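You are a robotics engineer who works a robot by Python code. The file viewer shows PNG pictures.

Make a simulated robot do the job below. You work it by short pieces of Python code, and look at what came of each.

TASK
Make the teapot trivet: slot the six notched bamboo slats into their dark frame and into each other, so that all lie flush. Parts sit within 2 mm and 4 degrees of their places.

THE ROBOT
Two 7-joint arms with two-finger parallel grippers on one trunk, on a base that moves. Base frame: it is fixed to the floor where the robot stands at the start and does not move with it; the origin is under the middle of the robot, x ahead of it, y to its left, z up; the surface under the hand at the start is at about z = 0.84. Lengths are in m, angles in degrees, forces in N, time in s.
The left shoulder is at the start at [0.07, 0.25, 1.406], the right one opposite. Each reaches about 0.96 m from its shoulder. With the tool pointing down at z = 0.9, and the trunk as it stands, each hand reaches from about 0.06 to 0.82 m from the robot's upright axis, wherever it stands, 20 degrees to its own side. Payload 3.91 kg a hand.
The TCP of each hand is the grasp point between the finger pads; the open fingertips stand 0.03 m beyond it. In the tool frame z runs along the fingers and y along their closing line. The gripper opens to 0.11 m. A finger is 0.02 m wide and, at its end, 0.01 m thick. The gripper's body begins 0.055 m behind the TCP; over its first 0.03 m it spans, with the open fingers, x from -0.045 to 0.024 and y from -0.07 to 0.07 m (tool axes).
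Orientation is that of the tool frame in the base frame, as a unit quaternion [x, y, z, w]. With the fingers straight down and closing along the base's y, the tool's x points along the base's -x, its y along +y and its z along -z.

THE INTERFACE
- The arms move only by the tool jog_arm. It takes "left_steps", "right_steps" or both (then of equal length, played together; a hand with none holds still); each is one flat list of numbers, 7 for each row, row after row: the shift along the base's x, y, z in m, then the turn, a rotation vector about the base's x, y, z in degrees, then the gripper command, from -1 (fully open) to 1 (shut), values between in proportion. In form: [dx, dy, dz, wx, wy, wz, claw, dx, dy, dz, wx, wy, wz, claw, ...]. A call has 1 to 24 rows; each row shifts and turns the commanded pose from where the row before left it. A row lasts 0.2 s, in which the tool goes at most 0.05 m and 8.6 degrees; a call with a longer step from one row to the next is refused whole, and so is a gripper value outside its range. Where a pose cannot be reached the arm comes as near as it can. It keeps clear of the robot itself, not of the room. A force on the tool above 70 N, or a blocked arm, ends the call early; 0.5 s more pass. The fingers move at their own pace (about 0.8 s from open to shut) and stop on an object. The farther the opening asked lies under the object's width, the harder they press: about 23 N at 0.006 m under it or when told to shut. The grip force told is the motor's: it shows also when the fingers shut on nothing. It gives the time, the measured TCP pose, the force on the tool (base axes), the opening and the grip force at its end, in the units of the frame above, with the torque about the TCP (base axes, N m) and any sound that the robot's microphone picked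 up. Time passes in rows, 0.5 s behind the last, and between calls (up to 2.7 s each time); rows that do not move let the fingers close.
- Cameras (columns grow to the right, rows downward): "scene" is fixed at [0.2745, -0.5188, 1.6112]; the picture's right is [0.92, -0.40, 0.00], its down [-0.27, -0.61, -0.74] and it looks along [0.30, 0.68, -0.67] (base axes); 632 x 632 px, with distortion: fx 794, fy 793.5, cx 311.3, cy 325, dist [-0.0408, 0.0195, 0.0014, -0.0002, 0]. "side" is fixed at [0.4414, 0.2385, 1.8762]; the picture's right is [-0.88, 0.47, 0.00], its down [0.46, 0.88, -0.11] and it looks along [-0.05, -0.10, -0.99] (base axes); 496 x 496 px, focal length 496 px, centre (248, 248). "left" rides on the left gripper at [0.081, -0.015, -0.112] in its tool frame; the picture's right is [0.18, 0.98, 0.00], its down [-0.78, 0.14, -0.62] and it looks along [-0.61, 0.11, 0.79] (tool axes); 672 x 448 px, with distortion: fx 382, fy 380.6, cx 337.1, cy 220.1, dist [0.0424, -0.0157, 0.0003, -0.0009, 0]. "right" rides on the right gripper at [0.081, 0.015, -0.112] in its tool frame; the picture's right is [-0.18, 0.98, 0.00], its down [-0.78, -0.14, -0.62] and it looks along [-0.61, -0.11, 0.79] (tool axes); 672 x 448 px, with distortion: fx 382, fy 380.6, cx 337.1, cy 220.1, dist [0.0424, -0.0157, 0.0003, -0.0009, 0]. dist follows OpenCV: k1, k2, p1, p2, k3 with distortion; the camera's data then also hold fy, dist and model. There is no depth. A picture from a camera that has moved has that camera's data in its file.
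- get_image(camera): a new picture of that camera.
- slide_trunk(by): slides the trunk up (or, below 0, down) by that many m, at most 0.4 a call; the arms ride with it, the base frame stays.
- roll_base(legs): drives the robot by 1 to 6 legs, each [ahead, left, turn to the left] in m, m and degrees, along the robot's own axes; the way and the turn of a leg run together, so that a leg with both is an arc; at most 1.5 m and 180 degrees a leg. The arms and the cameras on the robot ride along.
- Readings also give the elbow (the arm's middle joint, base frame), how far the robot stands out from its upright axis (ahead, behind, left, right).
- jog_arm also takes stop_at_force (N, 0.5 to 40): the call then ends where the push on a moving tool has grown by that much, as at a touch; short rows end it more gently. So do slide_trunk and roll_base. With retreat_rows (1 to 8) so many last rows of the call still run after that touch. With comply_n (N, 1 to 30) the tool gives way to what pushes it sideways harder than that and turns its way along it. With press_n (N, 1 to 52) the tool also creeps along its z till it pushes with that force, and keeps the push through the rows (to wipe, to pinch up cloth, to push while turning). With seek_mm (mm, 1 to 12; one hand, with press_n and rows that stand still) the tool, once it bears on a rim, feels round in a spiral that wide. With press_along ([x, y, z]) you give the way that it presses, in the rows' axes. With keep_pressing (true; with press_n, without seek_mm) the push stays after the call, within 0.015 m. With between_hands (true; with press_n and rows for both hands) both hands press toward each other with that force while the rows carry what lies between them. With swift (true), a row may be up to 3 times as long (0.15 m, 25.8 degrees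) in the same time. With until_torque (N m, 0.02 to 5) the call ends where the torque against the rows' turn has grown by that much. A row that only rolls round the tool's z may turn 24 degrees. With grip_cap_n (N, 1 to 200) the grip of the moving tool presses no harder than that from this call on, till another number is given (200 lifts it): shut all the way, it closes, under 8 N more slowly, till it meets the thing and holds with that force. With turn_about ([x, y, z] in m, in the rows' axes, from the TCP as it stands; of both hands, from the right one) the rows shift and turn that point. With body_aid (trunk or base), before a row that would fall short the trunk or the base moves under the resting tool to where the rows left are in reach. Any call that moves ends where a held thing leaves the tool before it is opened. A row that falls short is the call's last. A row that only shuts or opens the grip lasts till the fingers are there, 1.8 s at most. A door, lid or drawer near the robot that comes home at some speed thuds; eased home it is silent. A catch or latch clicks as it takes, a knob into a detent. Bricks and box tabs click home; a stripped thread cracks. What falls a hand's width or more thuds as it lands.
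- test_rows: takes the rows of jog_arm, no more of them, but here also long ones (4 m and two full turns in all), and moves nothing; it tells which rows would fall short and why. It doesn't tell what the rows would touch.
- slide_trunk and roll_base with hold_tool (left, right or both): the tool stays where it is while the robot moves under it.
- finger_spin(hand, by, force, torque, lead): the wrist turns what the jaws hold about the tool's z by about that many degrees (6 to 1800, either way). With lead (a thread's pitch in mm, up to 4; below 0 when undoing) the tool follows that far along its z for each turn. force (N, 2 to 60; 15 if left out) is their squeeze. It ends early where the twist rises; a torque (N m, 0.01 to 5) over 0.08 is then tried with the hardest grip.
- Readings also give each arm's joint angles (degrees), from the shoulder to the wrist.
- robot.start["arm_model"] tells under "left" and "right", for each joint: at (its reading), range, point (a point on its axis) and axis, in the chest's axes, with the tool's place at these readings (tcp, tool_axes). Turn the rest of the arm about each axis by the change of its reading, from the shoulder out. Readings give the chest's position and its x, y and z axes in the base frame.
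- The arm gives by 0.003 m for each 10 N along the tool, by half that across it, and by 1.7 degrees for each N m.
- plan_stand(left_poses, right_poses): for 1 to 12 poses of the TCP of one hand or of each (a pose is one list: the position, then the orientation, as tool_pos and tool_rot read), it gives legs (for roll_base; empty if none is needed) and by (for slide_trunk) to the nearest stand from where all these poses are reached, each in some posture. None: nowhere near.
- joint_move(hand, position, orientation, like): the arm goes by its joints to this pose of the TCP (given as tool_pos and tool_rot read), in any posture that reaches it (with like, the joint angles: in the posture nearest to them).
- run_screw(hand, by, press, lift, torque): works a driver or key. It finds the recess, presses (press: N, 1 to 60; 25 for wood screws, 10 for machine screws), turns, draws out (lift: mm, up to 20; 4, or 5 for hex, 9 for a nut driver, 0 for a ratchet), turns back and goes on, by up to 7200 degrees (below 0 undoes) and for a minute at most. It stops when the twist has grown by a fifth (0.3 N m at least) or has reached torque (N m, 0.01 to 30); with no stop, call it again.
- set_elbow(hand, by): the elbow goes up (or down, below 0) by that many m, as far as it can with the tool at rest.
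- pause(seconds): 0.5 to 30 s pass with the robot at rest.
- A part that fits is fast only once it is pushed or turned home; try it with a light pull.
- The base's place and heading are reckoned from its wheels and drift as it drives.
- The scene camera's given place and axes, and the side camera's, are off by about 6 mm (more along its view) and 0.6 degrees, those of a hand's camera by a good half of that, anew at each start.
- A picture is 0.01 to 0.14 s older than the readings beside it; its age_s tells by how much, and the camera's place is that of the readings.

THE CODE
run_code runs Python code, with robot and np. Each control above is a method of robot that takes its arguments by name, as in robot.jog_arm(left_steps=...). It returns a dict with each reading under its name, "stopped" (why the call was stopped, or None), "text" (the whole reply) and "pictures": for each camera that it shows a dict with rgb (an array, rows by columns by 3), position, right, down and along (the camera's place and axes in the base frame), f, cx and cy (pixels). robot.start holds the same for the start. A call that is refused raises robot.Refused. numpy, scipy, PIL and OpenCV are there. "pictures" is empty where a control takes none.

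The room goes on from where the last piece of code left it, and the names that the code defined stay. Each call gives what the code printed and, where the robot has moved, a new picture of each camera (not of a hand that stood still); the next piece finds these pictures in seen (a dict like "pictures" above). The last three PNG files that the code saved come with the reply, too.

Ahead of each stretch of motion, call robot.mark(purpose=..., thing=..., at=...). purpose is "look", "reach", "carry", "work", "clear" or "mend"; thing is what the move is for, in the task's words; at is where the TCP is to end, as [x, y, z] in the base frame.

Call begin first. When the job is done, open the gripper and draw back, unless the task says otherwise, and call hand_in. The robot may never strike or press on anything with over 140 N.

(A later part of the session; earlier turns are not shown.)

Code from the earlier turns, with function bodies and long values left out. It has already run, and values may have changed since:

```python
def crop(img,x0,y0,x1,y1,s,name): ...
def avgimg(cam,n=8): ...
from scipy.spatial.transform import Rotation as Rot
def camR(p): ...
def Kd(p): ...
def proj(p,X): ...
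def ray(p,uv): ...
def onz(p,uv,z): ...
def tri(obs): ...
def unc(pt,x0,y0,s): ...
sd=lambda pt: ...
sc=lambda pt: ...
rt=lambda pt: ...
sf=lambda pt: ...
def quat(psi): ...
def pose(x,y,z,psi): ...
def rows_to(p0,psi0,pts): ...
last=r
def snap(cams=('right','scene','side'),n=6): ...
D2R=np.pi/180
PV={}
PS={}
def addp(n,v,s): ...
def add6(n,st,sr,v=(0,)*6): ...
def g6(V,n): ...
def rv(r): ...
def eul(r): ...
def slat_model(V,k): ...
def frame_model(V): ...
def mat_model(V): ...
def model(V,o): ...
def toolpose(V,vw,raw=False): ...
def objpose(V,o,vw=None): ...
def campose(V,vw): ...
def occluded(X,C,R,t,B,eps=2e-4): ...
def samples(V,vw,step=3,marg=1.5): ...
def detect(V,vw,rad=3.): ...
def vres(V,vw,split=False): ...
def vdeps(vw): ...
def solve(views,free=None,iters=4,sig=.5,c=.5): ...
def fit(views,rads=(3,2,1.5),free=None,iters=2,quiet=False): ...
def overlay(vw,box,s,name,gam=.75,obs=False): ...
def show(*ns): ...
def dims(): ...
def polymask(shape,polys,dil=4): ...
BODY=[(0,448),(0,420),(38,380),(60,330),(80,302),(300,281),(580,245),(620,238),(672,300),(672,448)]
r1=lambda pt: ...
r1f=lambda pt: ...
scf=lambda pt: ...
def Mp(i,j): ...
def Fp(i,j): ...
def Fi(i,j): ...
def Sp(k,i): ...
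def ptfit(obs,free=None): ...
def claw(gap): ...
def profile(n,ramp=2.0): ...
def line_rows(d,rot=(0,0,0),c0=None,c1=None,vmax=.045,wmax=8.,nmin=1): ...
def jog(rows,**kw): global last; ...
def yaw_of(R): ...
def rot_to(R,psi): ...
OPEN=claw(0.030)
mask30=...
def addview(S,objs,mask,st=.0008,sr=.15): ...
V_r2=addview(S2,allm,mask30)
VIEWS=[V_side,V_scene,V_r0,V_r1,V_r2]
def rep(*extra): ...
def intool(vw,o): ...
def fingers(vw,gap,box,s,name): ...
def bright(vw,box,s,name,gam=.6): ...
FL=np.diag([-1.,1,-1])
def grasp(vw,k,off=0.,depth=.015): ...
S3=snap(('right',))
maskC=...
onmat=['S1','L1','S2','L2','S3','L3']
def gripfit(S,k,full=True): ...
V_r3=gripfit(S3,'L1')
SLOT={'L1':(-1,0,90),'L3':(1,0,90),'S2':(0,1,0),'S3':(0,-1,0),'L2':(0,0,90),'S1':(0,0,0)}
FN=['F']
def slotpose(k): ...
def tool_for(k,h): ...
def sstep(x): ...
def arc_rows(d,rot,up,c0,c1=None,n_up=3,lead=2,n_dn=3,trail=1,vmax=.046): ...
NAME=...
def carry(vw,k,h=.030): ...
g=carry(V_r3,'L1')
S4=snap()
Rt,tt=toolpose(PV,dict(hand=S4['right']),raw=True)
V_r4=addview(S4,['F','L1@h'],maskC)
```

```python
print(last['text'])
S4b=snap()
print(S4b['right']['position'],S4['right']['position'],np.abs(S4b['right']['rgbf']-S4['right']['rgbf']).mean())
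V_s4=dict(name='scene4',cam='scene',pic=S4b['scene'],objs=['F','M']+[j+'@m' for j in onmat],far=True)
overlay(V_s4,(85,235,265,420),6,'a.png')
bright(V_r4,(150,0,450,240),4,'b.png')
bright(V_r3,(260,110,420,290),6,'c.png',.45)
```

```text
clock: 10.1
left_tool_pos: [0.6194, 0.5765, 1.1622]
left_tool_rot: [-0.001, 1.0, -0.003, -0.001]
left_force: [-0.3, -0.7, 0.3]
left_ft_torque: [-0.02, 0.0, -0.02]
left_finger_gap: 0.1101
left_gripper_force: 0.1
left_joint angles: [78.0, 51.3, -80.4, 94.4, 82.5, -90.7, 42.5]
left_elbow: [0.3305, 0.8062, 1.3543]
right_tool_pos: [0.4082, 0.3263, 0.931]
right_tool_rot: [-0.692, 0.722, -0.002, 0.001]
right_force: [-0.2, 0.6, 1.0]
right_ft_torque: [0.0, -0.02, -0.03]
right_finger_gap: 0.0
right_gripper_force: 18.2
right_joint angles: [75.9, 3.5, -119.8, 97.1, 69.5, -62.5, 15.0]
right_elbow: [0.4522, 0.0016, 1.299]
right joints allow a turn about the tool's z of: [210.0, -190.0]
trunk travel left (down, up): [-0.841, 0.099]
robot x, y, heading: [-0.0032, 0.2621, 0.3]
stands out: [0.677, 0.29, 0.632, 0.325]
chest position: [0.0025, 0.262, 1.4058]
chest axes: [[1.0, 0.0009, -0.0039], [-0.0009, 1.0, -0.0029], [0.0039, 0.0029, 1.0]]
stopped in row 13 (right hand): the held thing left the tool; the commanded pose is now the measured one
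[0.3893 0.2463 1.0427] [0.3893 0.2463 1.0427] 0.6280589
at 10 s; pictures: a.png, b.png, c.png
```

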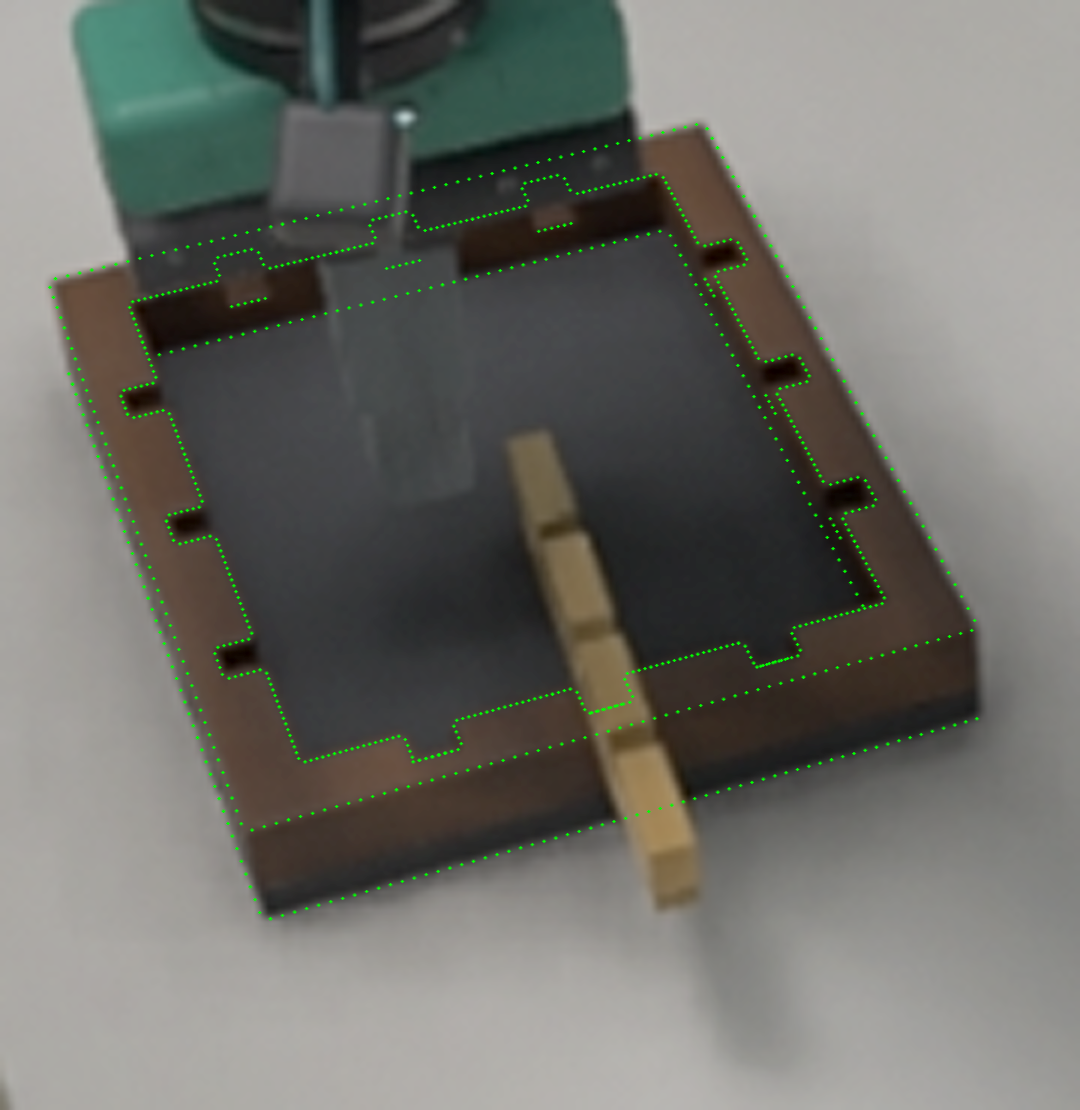

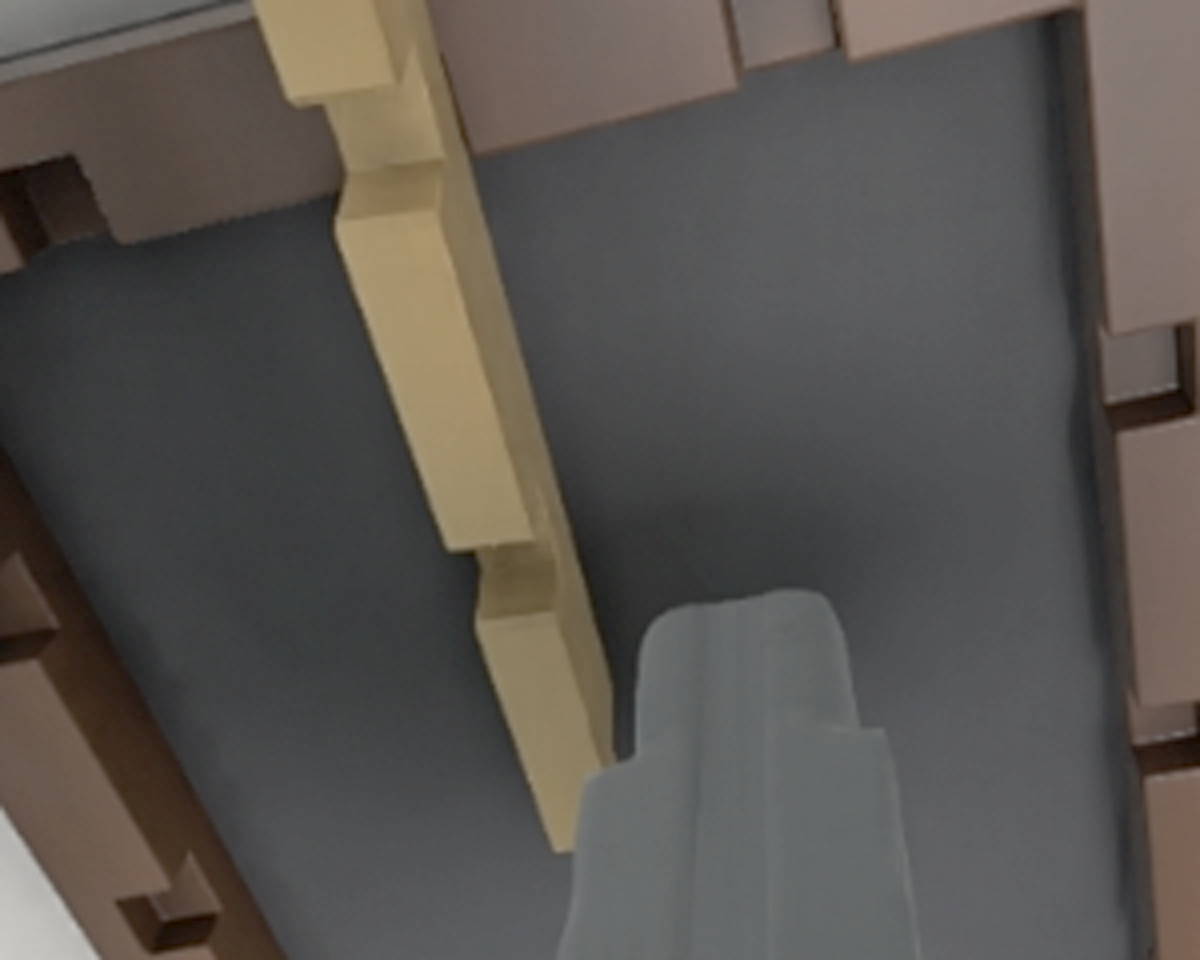

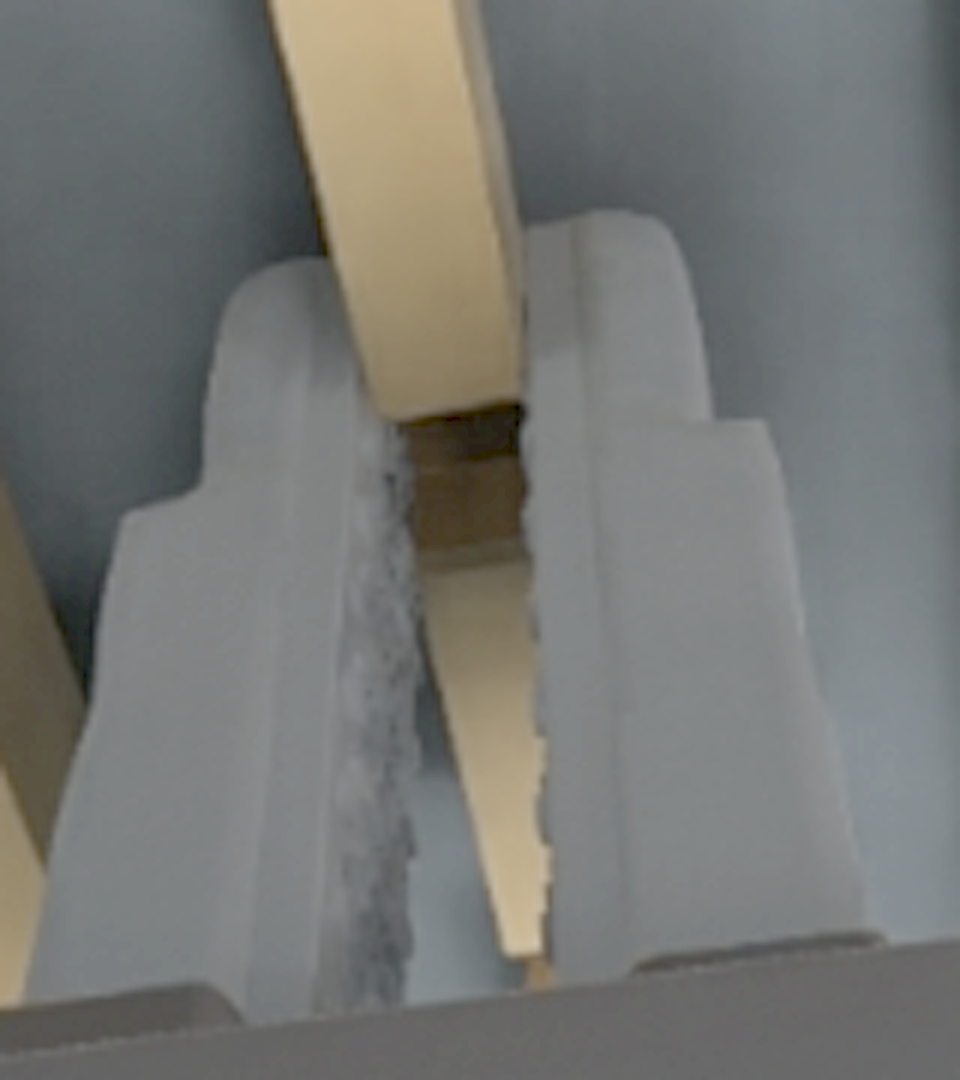

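```python
add6('L1@d',.02,(3,10,10),(0.435,0.272,0.888,0,10*D2R,90*D2R))
mask0=polymask((448,672),[BODY,[(273,290),(276,275),(284,273),(297,193),(308,189),(311,153),(358,146),(364,180),(372,181),(384,268),(384,275)]],dil=3)
V_r4['objs']=['F','L1@d']; V_r4['mask']=mask0
for i in range(3): PS[f'tp4.t{i}']=.003
V_s4['objs']=['F','L1@d','M']+[j+'@m' for j in onmat]; V_s4['mask']=polymask((632,632),[[(95,230),(190,225),(193,270),(162,277),(165,318),(147,320),(138,282),(108,287)]],dil=2)
s4=lambda pt:unc(pt,85,235,6); r4=lambda pt:unc(pt,150,0,4)
Ld=lambda x,y,z=0:('L1@d',lambda V:(x,y,z))
ob=[(V_s4,Ld(.0971,0),s4((528,436))),(V_s4,Ld(-.0971,0),s4((670,850))),(V_r4,Ld(.0971,-.005),r4((553,851))),(V_r4,Ld(.0558,-.005,-.001),r4((477,620))),(V_r4,Ld(.0558,.005,-.001),r4((556,612))),
(V_r4,Ld(.0058,-.005,-.001),r4((337,220))),(V_r4,Ld(.0058,.005,-.001),r4((438,208))),
(V_r4,Fp(1,-1),unc((98,94),0,0,2)),(V_r4,Fi(1,-1),unc((218,157),0,0,2)),(V_r4,Fi(-1,-1),r4((1085,8))),(V_r4,('F',lambda V:(-V['fa']/2,V['pw']/2,0)),r4((1143,776))),(V_r4,('F',lambda V:(V['fa']/2,V['pw']/2,0)),unc((404,471),0,0,2))]
ptfit(ob,free=lambda n:n.startswith(('tp4','L1@d')))
fit([V_r4,V_s4],(3,2),free=lambda n:n.startswith(('tp4','L1@d')))
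VIEWS+=[V_r4,V_s4]; fit(VIEWS,(2,2,1.5)); rep('F','M','L1@d')
overlay(V_r4,(30,0,500,300),3,'a.png',gam=.55); overlay(V_s4,(140,290,230,400),8,'b.png')
bright(V_r4,(30,20,270,300),5,'c.png',.4)
```

```text
rms px 0.28085589346180095
[('r4', 1105, 0.29), ('scene4', 1168, 0.13)]
[('side0', 967, 0.15), ('scene1', 1297, 0.12), ('r0', 761, 0.11), ('r1', 994, 0.12), ('r2', 1651, 0.17), ('r3', 1372, 0.16), ('r4', 1098, 0.2), ('scene4', 1142, 0.12)]
{'Ll': 194.32, 'Ls': 154.8, 'pl': 49.77, 'ps': 39.96, 'W': 9.87, 'H': 22.59, 'Nw': 11.69, 'T': 9.39, 'th': 10.46, 'nd': 11.27, 'fA': 171.2, 'fB': 211.14, 'fa': 138.15, 'fb': 177.96, 'pw': 11.13, 'pd': 9.34, 'pv': 8.93, 'fh': 18.45, 'bh': 9.73, 'mA': 249.41, 'mB': 258.88, 'mh': 6.59, 'ch': 1.19}
scene [1.21 3.09 0.96] [-0.41 -0.2   0.57] +- [1.68, 1.7, 2.49]
side [ 4.07  4.71 -2.7 ] [ 0.2  -0.08  0.13] +- [2.36, 2.03, 2.96]
right [ 0.38 -0.8   0.68] [-0.08 -0.01 -0.  ] +- [0.69, 0.72, 2.1]
tp0 [3.47 2.14 0.77] [-0.03  0.02  0.07] +- [0.76, 0.79, 0.58]
tp1 [ 0.52 -0.3  -0.31] [ 0.04 -0.08 -0.01] +- [0.63, 0.63, 0.53]
tp2 [-0.65  0.67 -0.58] [ 0.01 -0.07  0.05] +- [0.49, 0.5, 0.46]
tp3 [ 0.26 -1.1   0.38] [-0.    0.05 -0.  ] +- [0.49, 0.5, 0.5]
tp4 [ 0.97 -3.39 -0.27] [-0.06  0.03 -0.05] +- [1.16, 0.94, 0.53]
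F [434.07 363.12 868.36] [0.   0.   0.09] +- [1.07, 0.87, 2.19]
M [604.42 -51.38 845.69] [ 0.    0.   65.19] +- [0.49, 0.49, 2.19]
L1@d [433.48 268.37 890.47] [-1.16 12.62 84.67] +- [0.86, 0.75, 2.19]
{'scene.f': 0.0007, 'scene.b': 0.162, 'scene.cx': -0.2569, 'scene.cy': -0.2308, 'side.f': 0.0001, 'side.b': 0.1145, 'side.cx': -0.1535, 'side.cy': -0.2689, 'right.f': -0.001, 'right.b': 0.091, 'right.cx': -0.627, 'right.cy': 0.1532}
at 10 s; pictures: a.png, b.png, c.png
```

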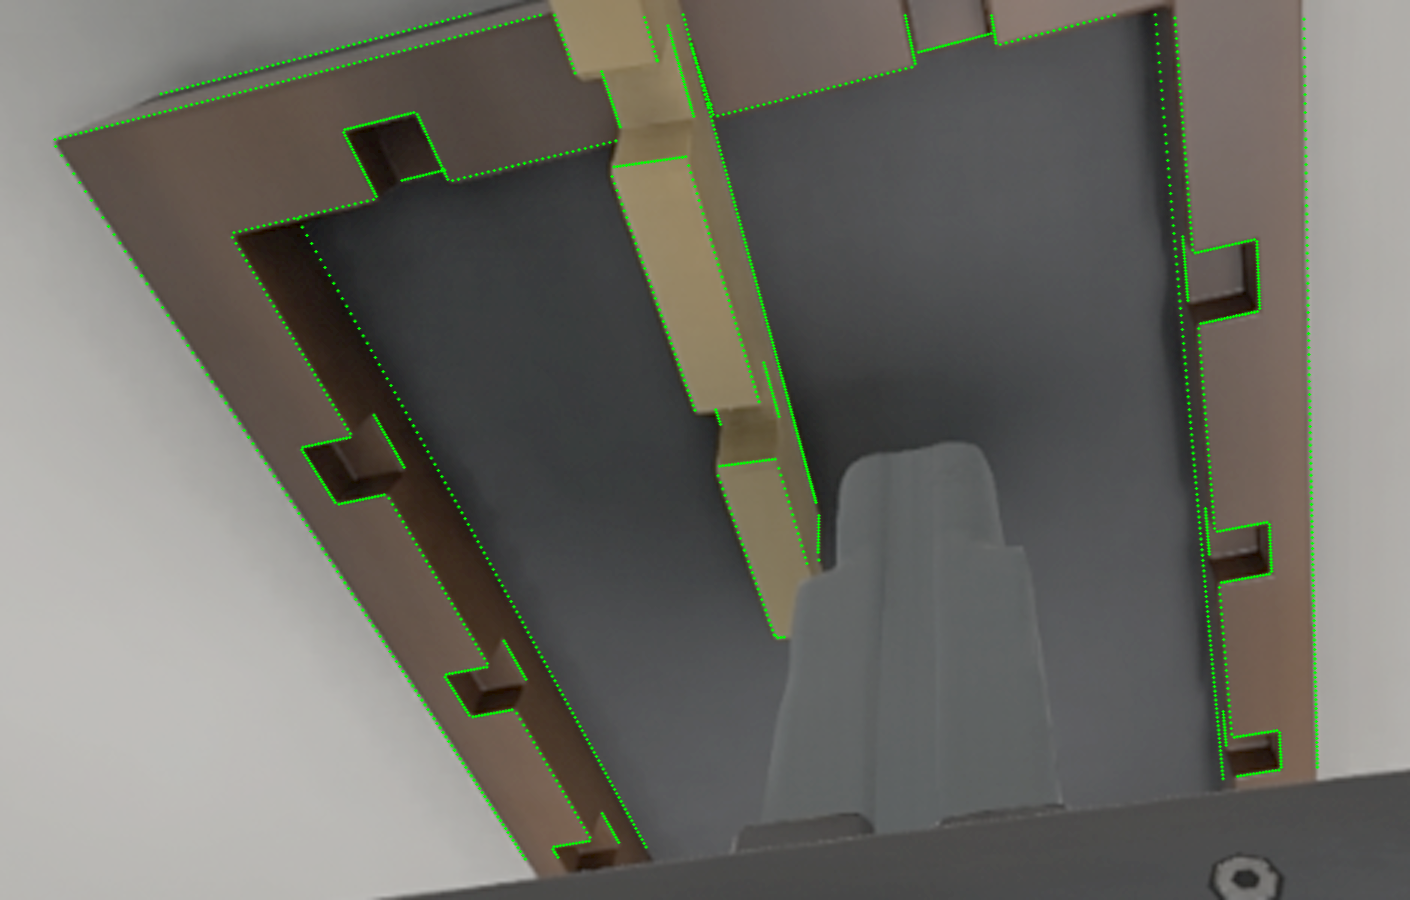

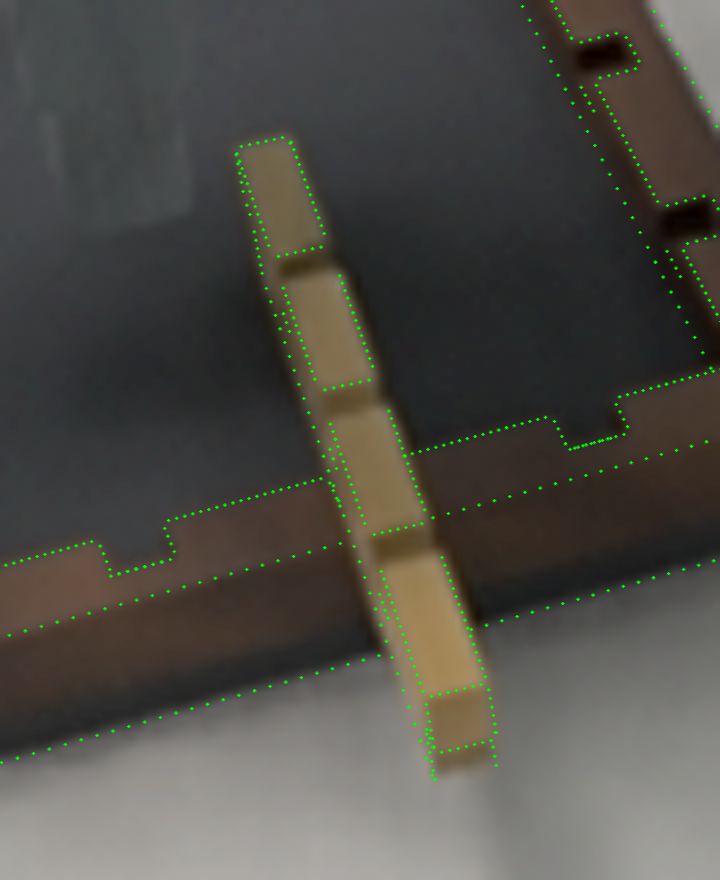

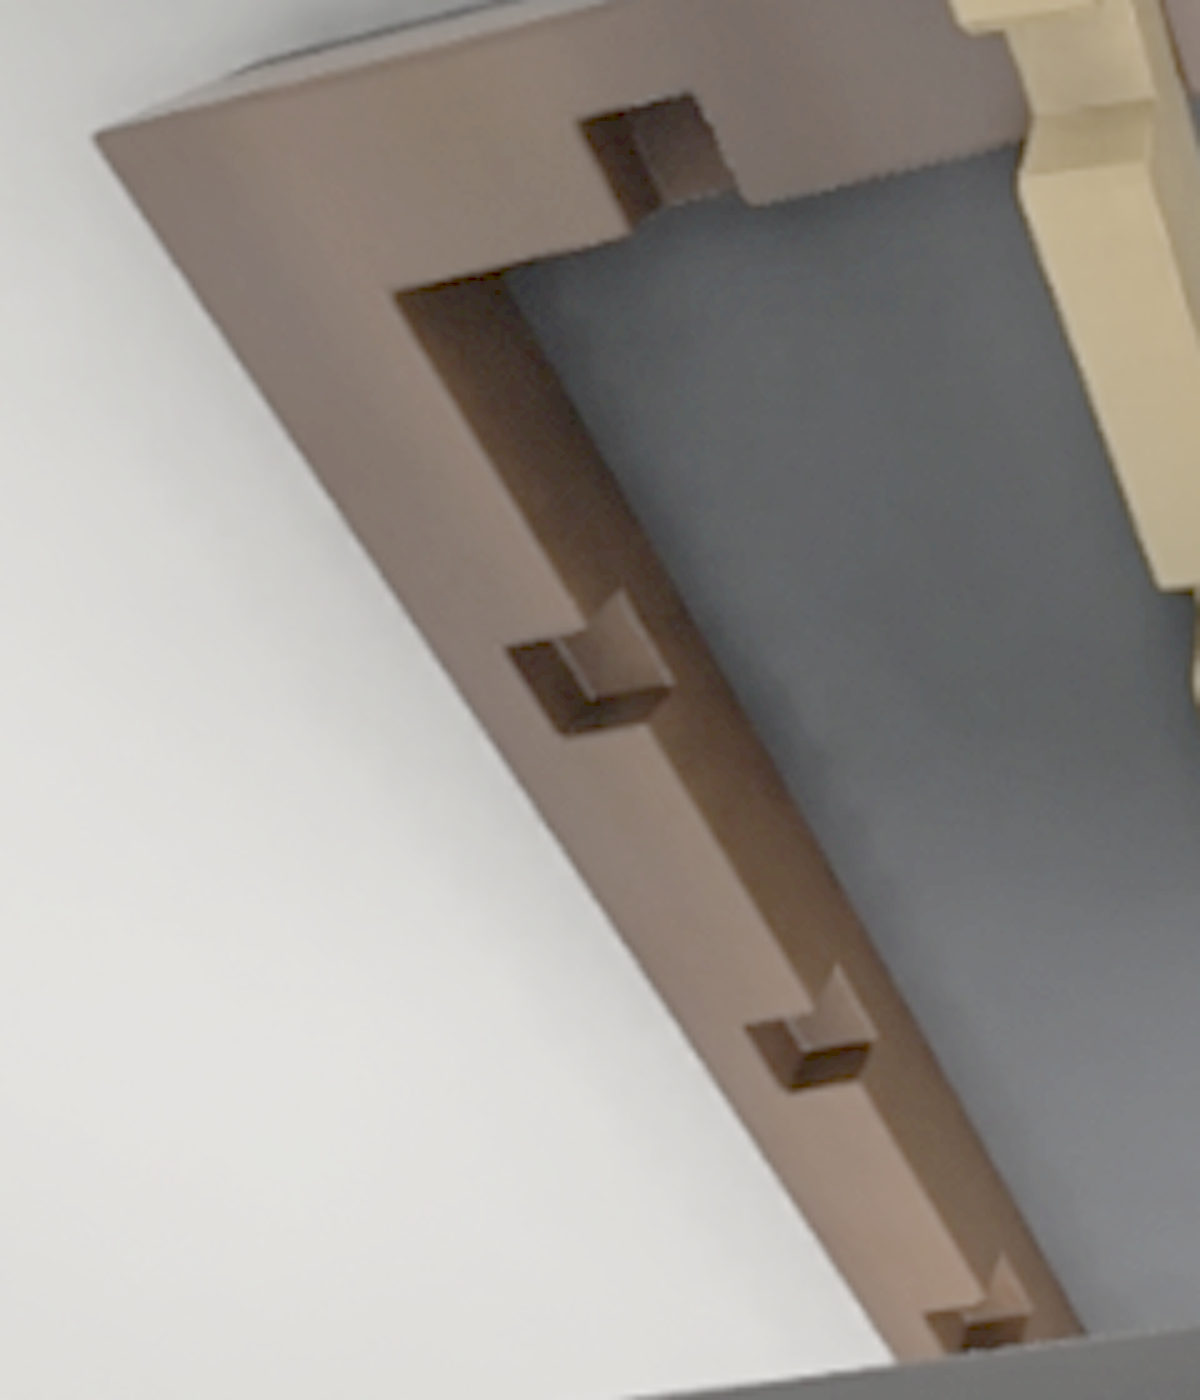

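```python
Rt,t=toolpose(PV,V_r4); R,p=objpose(PV,'L1@d')
tgt=p+R@[0,0,.045]; rot=Rot.from_matrix(R@FL@Rt.T).as_rotvec(degrees=True); print(tgt-t,rot)
robot.mark(purpose="mend",thing="first outer long slat (fallen across the frame's rim)",at=[float(v) for v in p+R@[0,0,.012]])
rows=line_rows(tgt-t,rot,OPEN,vmax=.025,nmin=4)
jog(rows)
S5=snap()
V_r5=addview(S5,['F','L1@d'],mask30,st=.002)
t4,r4_=g6(PV,'tp4')
for i in range(3): PV[f'tp5.t{i}']=t4[i]*.7
fit([V_r5],(8,6,4,2),free=lambda n:n.startswith('tp5.'))
VIEWS.append(V_r5); fit(VIEWS,(2,1.5)); rep('F','L1@d')
print(intool(V_r5,'L1@d'))
overlay(V_r5,(0,0,672,340),2,'a.png')
```

```text
[ 0.0243 -0.0453  0.0035] [-12.6873   0.0281  -2.687 ]
stopped: None | clock: 11.9 ; right_tool_pos: [0.4322, 0.278, 0.935] ; right_tool_rot: [-0.671, 0.733, -0.08, -0.075] ; right_force: [0.1, -0.1, 0.0] ; right_ft_torque: [0.01, -0.01, 0.01] ; right_finger_gap: 0.0303 ; right_gripper_force: 0.1 ; right_joint angles: [78.2, 3.4, -121.6, 94.2, 75.5, -72.0, 13.0] ; right joints allow a turn about the tool's z of: [200.0, -180.0]
[('r5', 790, 0.36)]
[('side0', 964, 0.15), ('scene1', 1297, 0.12), ('r0', 761, 0.11), ('r1', 995, 0.12), ('r2', 1650, 0.17), ('r3', 1343, 0.16), ('r4', 1097, 0.21), ('scene4', 1141, 0.12), ('r5', 777, 0.29)]
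{'Ll': 194.47, 'Ls': 154.91, 'pl': 49.8, 'ps': 40.05, 'W': 9.89, 'H': 22.6, 'Nw': 11.68, 'T': 9.45, 'th': 10.45, 'nd': 11.27, 'fA': 171.27, 'fB': 211.25, 'fa': 138.26, 'fb': 178.06, 'pw': 11.13, 'pd': 9.35, 'pv': 8.95, 'fh': 18.43, 'bh': 9.73, 'mA': 249.53, 'mB': 259.02, 'mh': 6.59, 'ch': 1.2}
scene [1.24 2.68 0.97] [-0.4  -0.18  0.59] +- [1.56, 1.63, 2.47]
side [ 3.92  4.87 -2.61] [ 0.19 -0.08  0.16] +- [2.34, 2.02, 2.96]
right [ 0.55 -0.86  1.11] [-0.09 -0.03  0.03] +- [0.66, 0.67, 2.05]
tp0 [3.56 2.03 0.86] [-0.03  0.02  0.06] +- [0.74, 0.78, 0.57]
tp1 [ 0.5  -0.24 -0.25] [ 0.04 -0.09 -0.02] +- [0.62, 0.62, 0.52]
tp2 [-0.65  0.79 -0.6 ] [ 0.01 -0.08  0.04] +- [0.48, 0.48, 0.45]
tp3 [ 0.26 -0.99  0.33] [-0.01  0.05 -0.01] +- [0.47, 0.49, 0.49]
tp4 [ 0.71 -3.08 -0.31] [-0.06  0.05 -0.07] +- [1.02, 0.86, 0.51]
tp5 [ 0.87 -1.54 -0.2 ] [-0.01  0.04  0.05] +- [0.91, 0.9, 0.53]
F [433.78 363.31 867.77] [0.   0.   0.11] +- [0.98, 0.82, 2.1]
L1@d [433.27 268.54 889.87] [-0.88 12.69 84.67] +- [0.78, 0.7, 2.1]
{'scene.f': 0.0007, 'scene.b': 0.1529, 'scene.cx': -0.2557, 'scene.cy': -0.2307, 'side.f': 0.0001, 'side.b': 0.1095, 'side.cx': -0.1533, 'side.cy': -0.2695, 'right.f': -0.0012, 'right.b': 0.0762, 'right.cx': -0.5883, 'right.cy': 0.147}
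(array([ 0.0018,  0.0001, -0.046 ]), array([ 0.0036,  0.0002, -0.0032]))
at 12 s; pictures: scene, right, side, a.png
```

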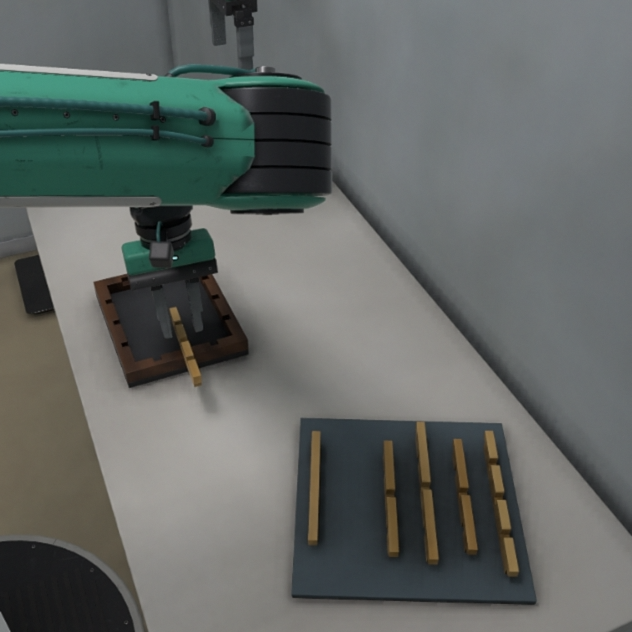

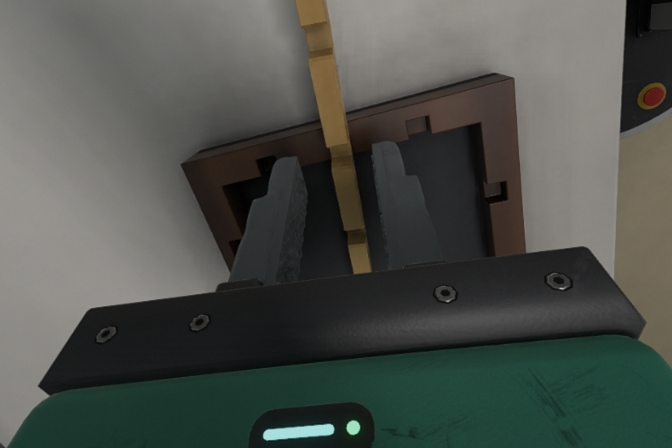

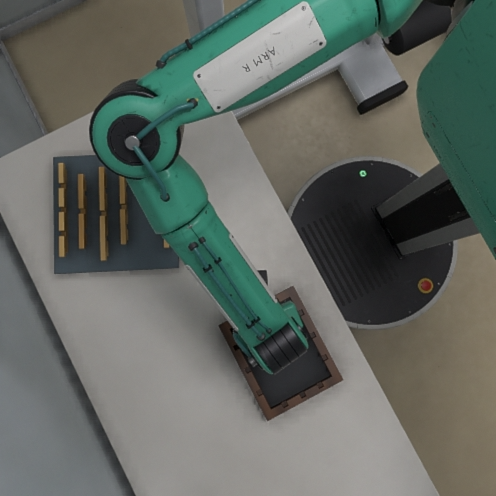

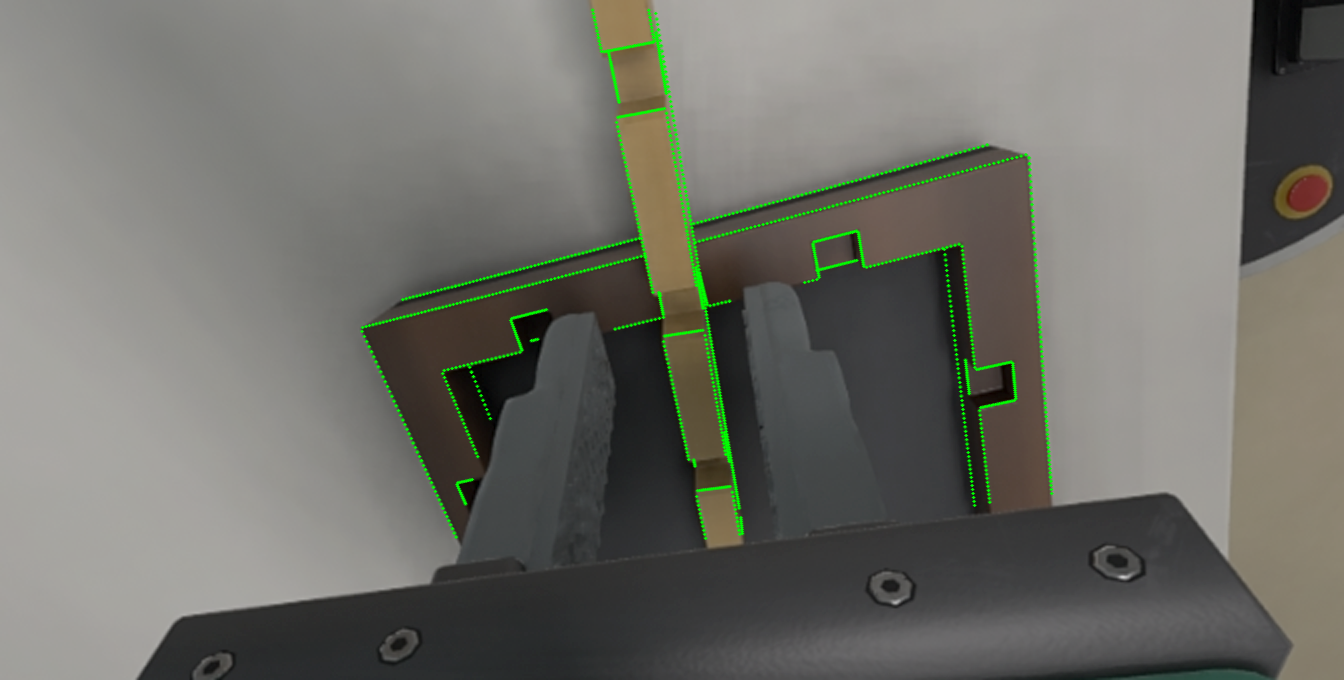

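```python
def grasp(vw,o,off=0.,depth=.0115,lat=.0005):
    Rt,t=toolpose(PV,vw); R,p=objpose(PV,o)
    tgt=p+R@[off,lat,depth]; rot=Rot.from_matrix(R@FL@Rt.T).as_rotvec(degrees=True)
    print('grasp delta',np.round((tgt-t)*1000,1),np.round(rot,2))
    rows=line_rows(tgt-t,rot,OPEN,vmax=.022,nmin=4)+[[0]*6+[OPEN],[0]*6+[1]]
    jog(rows); return tgt
g=grasp(V_r5,'L1@d',depth=.012)
S6=snap()
t,r_=g6(PV,'L1@d'); add6('L1@e',(.0007,.0003,.0002),(1,.15,.4),np.r_[t,r_])
V_r6=addview(S6,['F','L1@e'],maskC,st=.002)
V_s6=dict(name='scene6',cam='scene',pic=S6['scene'],objs=['F','L1@e'],far=True)
t4,_=g6(PV,'tp5')
for i in range(3): PV[f'tp6.t{i}']=t4[i]
fit([V_r6],(8,6,4,2,1.5),free=lambda n:n.startswith(('tp6.','L1@e')))
show('tp6','L1@d','L1@e'); print(intool(V_r6,'L1@e'))
overlay(V_r6,(100,0,600,300),3,'a.png')
```

```text
grasp delta [ -0.4  -5.7 -33.5] [ 0.01  0.16 -0.22]
stopped: None | clock: 13.7 ; right_tool_pos: [0.4326, 0.2748, 0.9034] ; right_tool_rot: [-0.669, 0.735, -0.081, -0.076] ; right_force: [1.4, -1.2, 6.8] ; right_mean force: [0.15, -1.27, 6.61] ; right_ft_torque: [0.0, -0.08, -0.03] ; right_finger_gap: 0.0095 ; right_gripper_force: 23.6 ; right_joint angles: [75.5, 2.7, -123.6, 90.8, 73.9, -69.8, 12.5] ; right joints allow a turn about the tool's z of: [220.0, -180.0]
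[('r6', 642, 0.27)]
tp6 [ 1.06 -1.48  0.83] [0.01 0.03 0.07] +- [0.1, 0.08, 0.07]
L1@d [433.27 268.54 889.87] [-0.88 12.69 84.67] +- [0.78, 0.7, 2.1]
L1@e [433.76 268.51 889.93] [ 2.27 12.71 84.35] +- [0.11, 0.1, 0.2]
(array([-0.0005, -0.0007, -0.0135]), array([ 0.0579, -0.0014, -0.0019]))
at 14 s; pictures: scene, right, side, a.png
```

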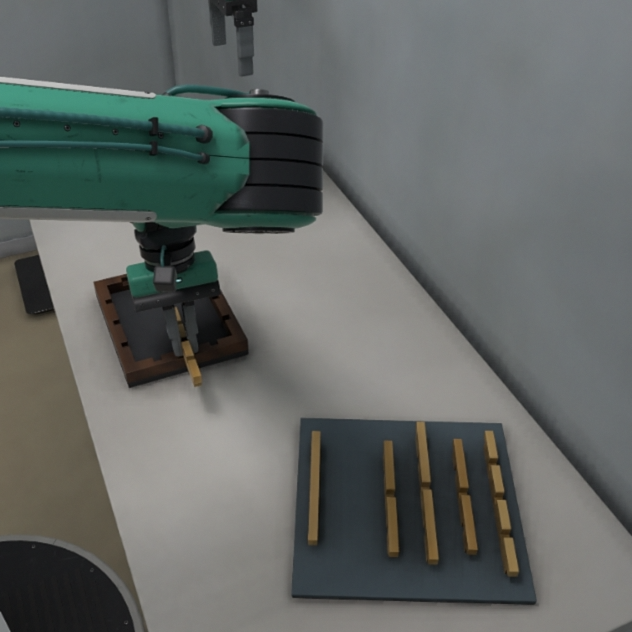

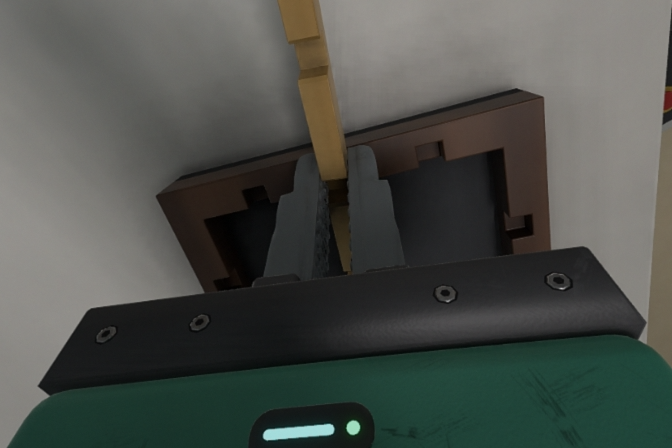

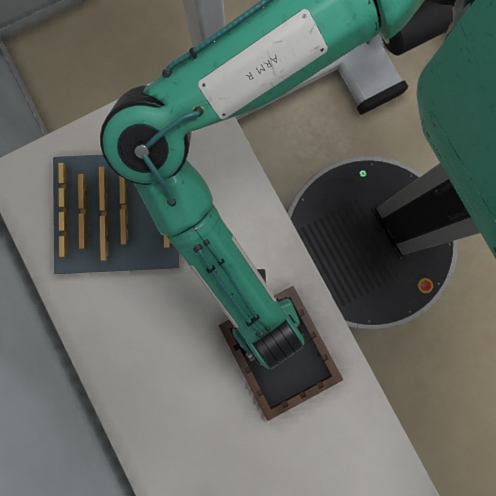

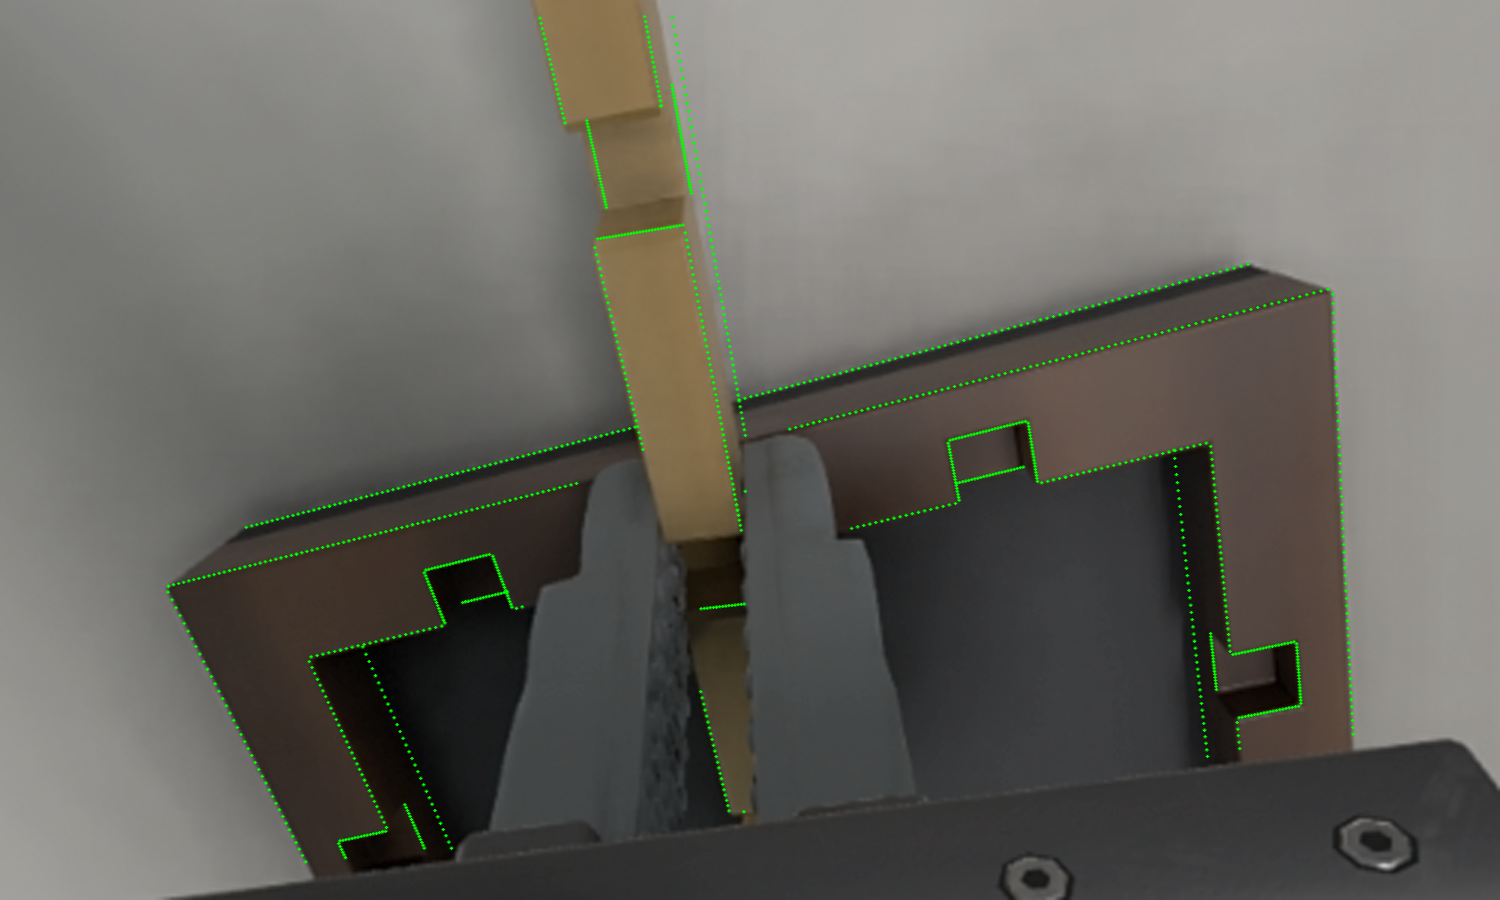

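```python
add6('L1@h',(.0004,.0003,.00015),(.1,.1,.2),(-.0005,-.0005,-.0135,0,-.08*D2R,.2*D2R))
def carry(vw,k,h=.030,up=.048,vmax=.04,purpose="carry"):
    Rt,t=toolpose(PV,vw); Rg,tg=tool_for(k,h); rot=Rot.from_matrix(Rg@Rt.T).as_rotvec(degrees=True)
    rows=arc_rows(tg-t+BIAS.get(k,0),rot,up,1,vmax=vmax)
    tr=robot.test_rows(right_steps=[float(v) for r_ in rows for v in r_])['text']; print(tr,len(rows),tg,rot); assert 'every row' in tr
    robot.mark(purpose=purpose,thing=NAME[k],at=[float(v) for v in tool_for(k,0.004)[1]])
    jog(rows); return tg
BIAS={'L1':np.array([0,.001,.002])}
g=carry(V_r6,'L1',up=.026,vmax=.03)
def sloterr(vw,k):
    Rs,ts=slotpose(k); R,p=objpose(PV,k+'@h',vw); e=Rs.T@(p-ts); a=Rot.from_matrix(Rs.T@R).as_euler('xyz',degrees=True)
    print(k,'vs slot: along, across, up (mm)',np.round(e*1000,2),' roll, pitch, yaw',np.round(a,2)); return e,a
placed=[]
def hoverfit(k,rads=(8,6,4,2),init=None,name='a.png'):
    S=snap(); v=addview(S,[FN[0],k+'@h']+[j+'@p' for j in placed],maskC,st=.002)
    for i in range(3): PV[f"{v['tp']}.t{i}"]=(.0008,-.002,0)[i]
    fit([v],rads,free=lambda n:n.startswith(v['tp']+'.'),quiet=True)
    fit([v],(3,2,1.5),free=lambda n:n.startswith((v['tp']+'.',k+'@h')) or '@p' in n)
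    show(v['tp'],k+'@h'); sloterr(v,k); overlay(v,(0,0,672,340),2,name); return v
if not last['stopped']: V_r7=hoverfit('L1')
```

```text
every row is in reach 9 [0.3932 0.3638 0.9113] [12.7499  0.3906  5.3095]
stopped: None | clock: 15.8 ; right_tool_pos: [0.3912, 0.3661, 0.9108] ; right_tool_rot: [-0.706, 0.708, 0.001, 0.001] ; right_force: [0.0, 0.0, -1.0] ; right_ft_torque: [0.01, 0.03, 0.02] ; right_finger_gap: 0.0094 ; right_gripper_force: 22.9 ; right_joint angles: [72.7, -2.4, -120.1, 91.4, 69.3, -62.3, 13.8] ; right joints allow a turn about the tool's z of: [210.0, -190.0]
[('r7', 995, 0.18)]
tp7 [ 0.91 -1.77  2.45] [0.06 0.06 0.03] +- [0.07, 0.06, 0.1]
L1@h [ -0.57  -0.62 -13.5 ] [ 0.05 -0.09  0.12] +- [0.07, 0.04, 0.14]
L1 vs slot: along, across, up (mm) [-0.89  0.22 29.33]  roll, pitch, yaw [ 0.17 -0.41  0.02]
at 16 s; pictures: scene, right, side, a.png
```

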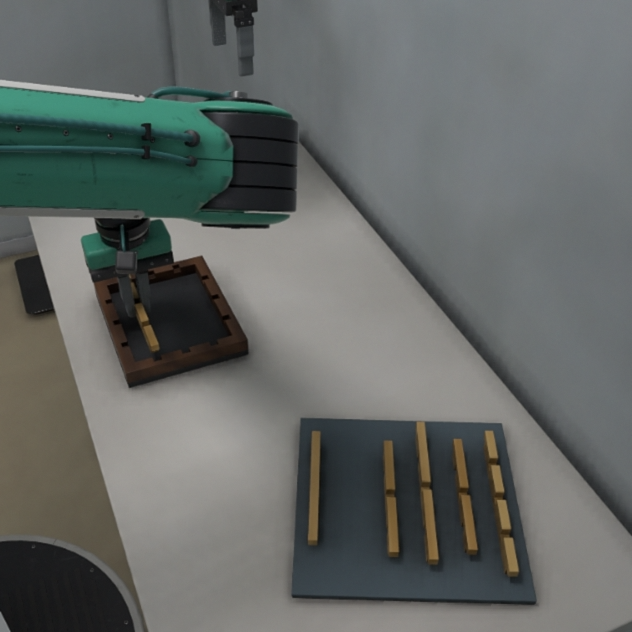

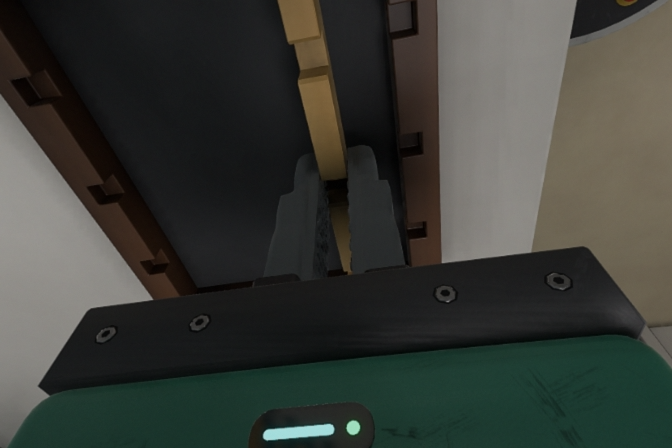

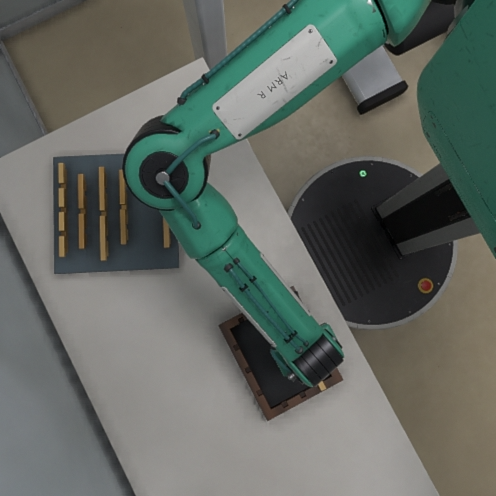

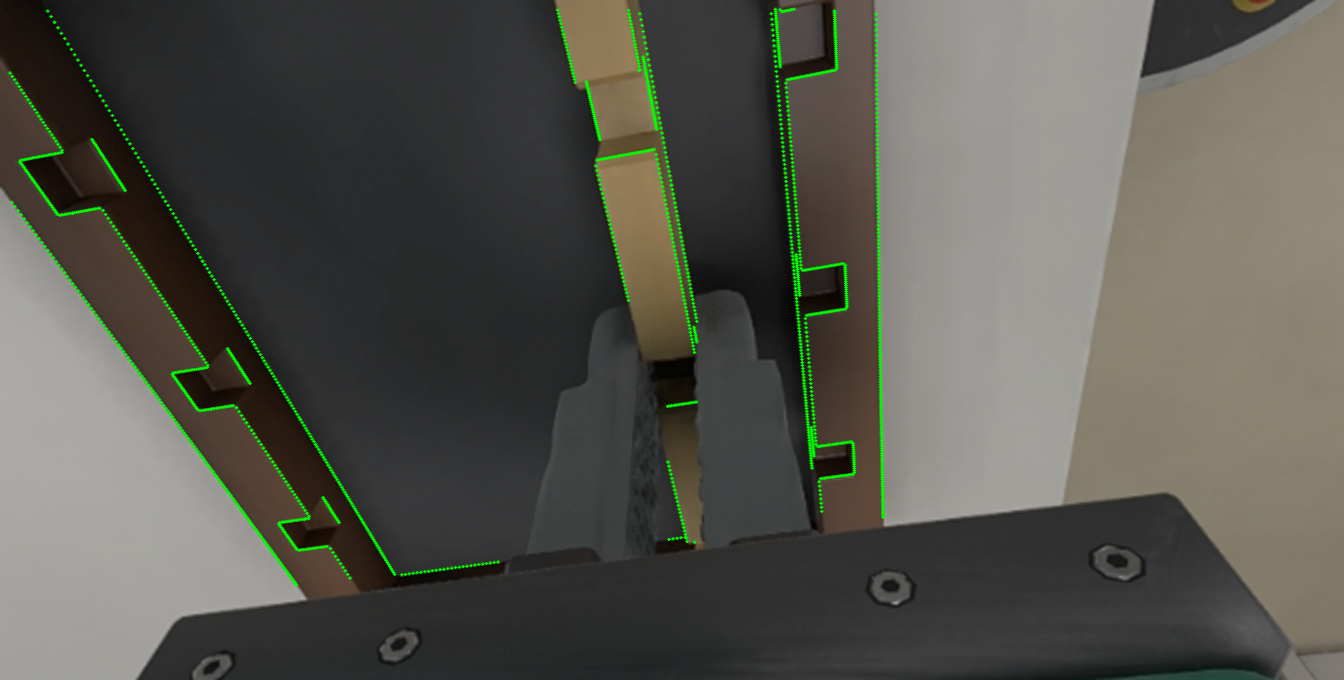

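```python
def lower(vw,k,h,force=4,gain=1.,ncor=1,step=.005):
    Rt,t=toolpose(PV,vw); Rg,tg=tool_for(k,h); rot=Rot.from_matrix(Rg@Rt.T).as_rotvec(degrees=True)*gain; d=tg-t
    n=max(ncor,int(np.ceil(abs(d[2])/step))); rows=np.zeros((n,7)); rows[:,6]=1; rows[:,2]=d[2]/n
    rows[:ncor,:2]=d[:2]*gain/ncor; rows[:ncor,3:6]=rot/ncor
    print('lower',np.round(d*1000,2),np.round(rot,2))
    return jog(rows.tolist(),stop_at_force=force)
lower(V_r7,'L1',.013)
V_r8=hoverfit('L1')
```

```text
lower [  0.18   0.99 -16.34] [-0.41 -0.18 -0.02]
stopped: None | clock: 17.0 ; right_tool_pos: [0.3907, 0.3657, 0.8941] ; right_tool_rot: [-0.707, 0.708, -0.002, -0.001] ; right_force: [0.1, -0.2, 0.0] ; right_ft_torque: [-0.01, 0.0, 0.03] ; right_finger_gap: 0.0094 ; right_gripper_force: 22.9 ; right_joint angles: [71.0, -3.1, -120.9, 89.2, 68.5, -61.9, 13.2] ; right joints allow a turn about the tool's z of: [210.0, -190.0]
[('r8', 916, 0.2)]
tp8 [ 0.31 -2.31  0.21] [0.1  0.13 0.06] +- [0.05, 0.05, 0.09]
L1@h [ -0.62  -0.6  -13.51] [ 0.03 -0.09  0.04] +- [0.07, 0.04, 0.14]
L1 vs slot: along, across, up (mm) [-0.25  0.87 13.01]  roll, pitch, yaw [ 0.08  0.12 -0.08]
at 17 s; pictures: scene, right, side, a.png
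```

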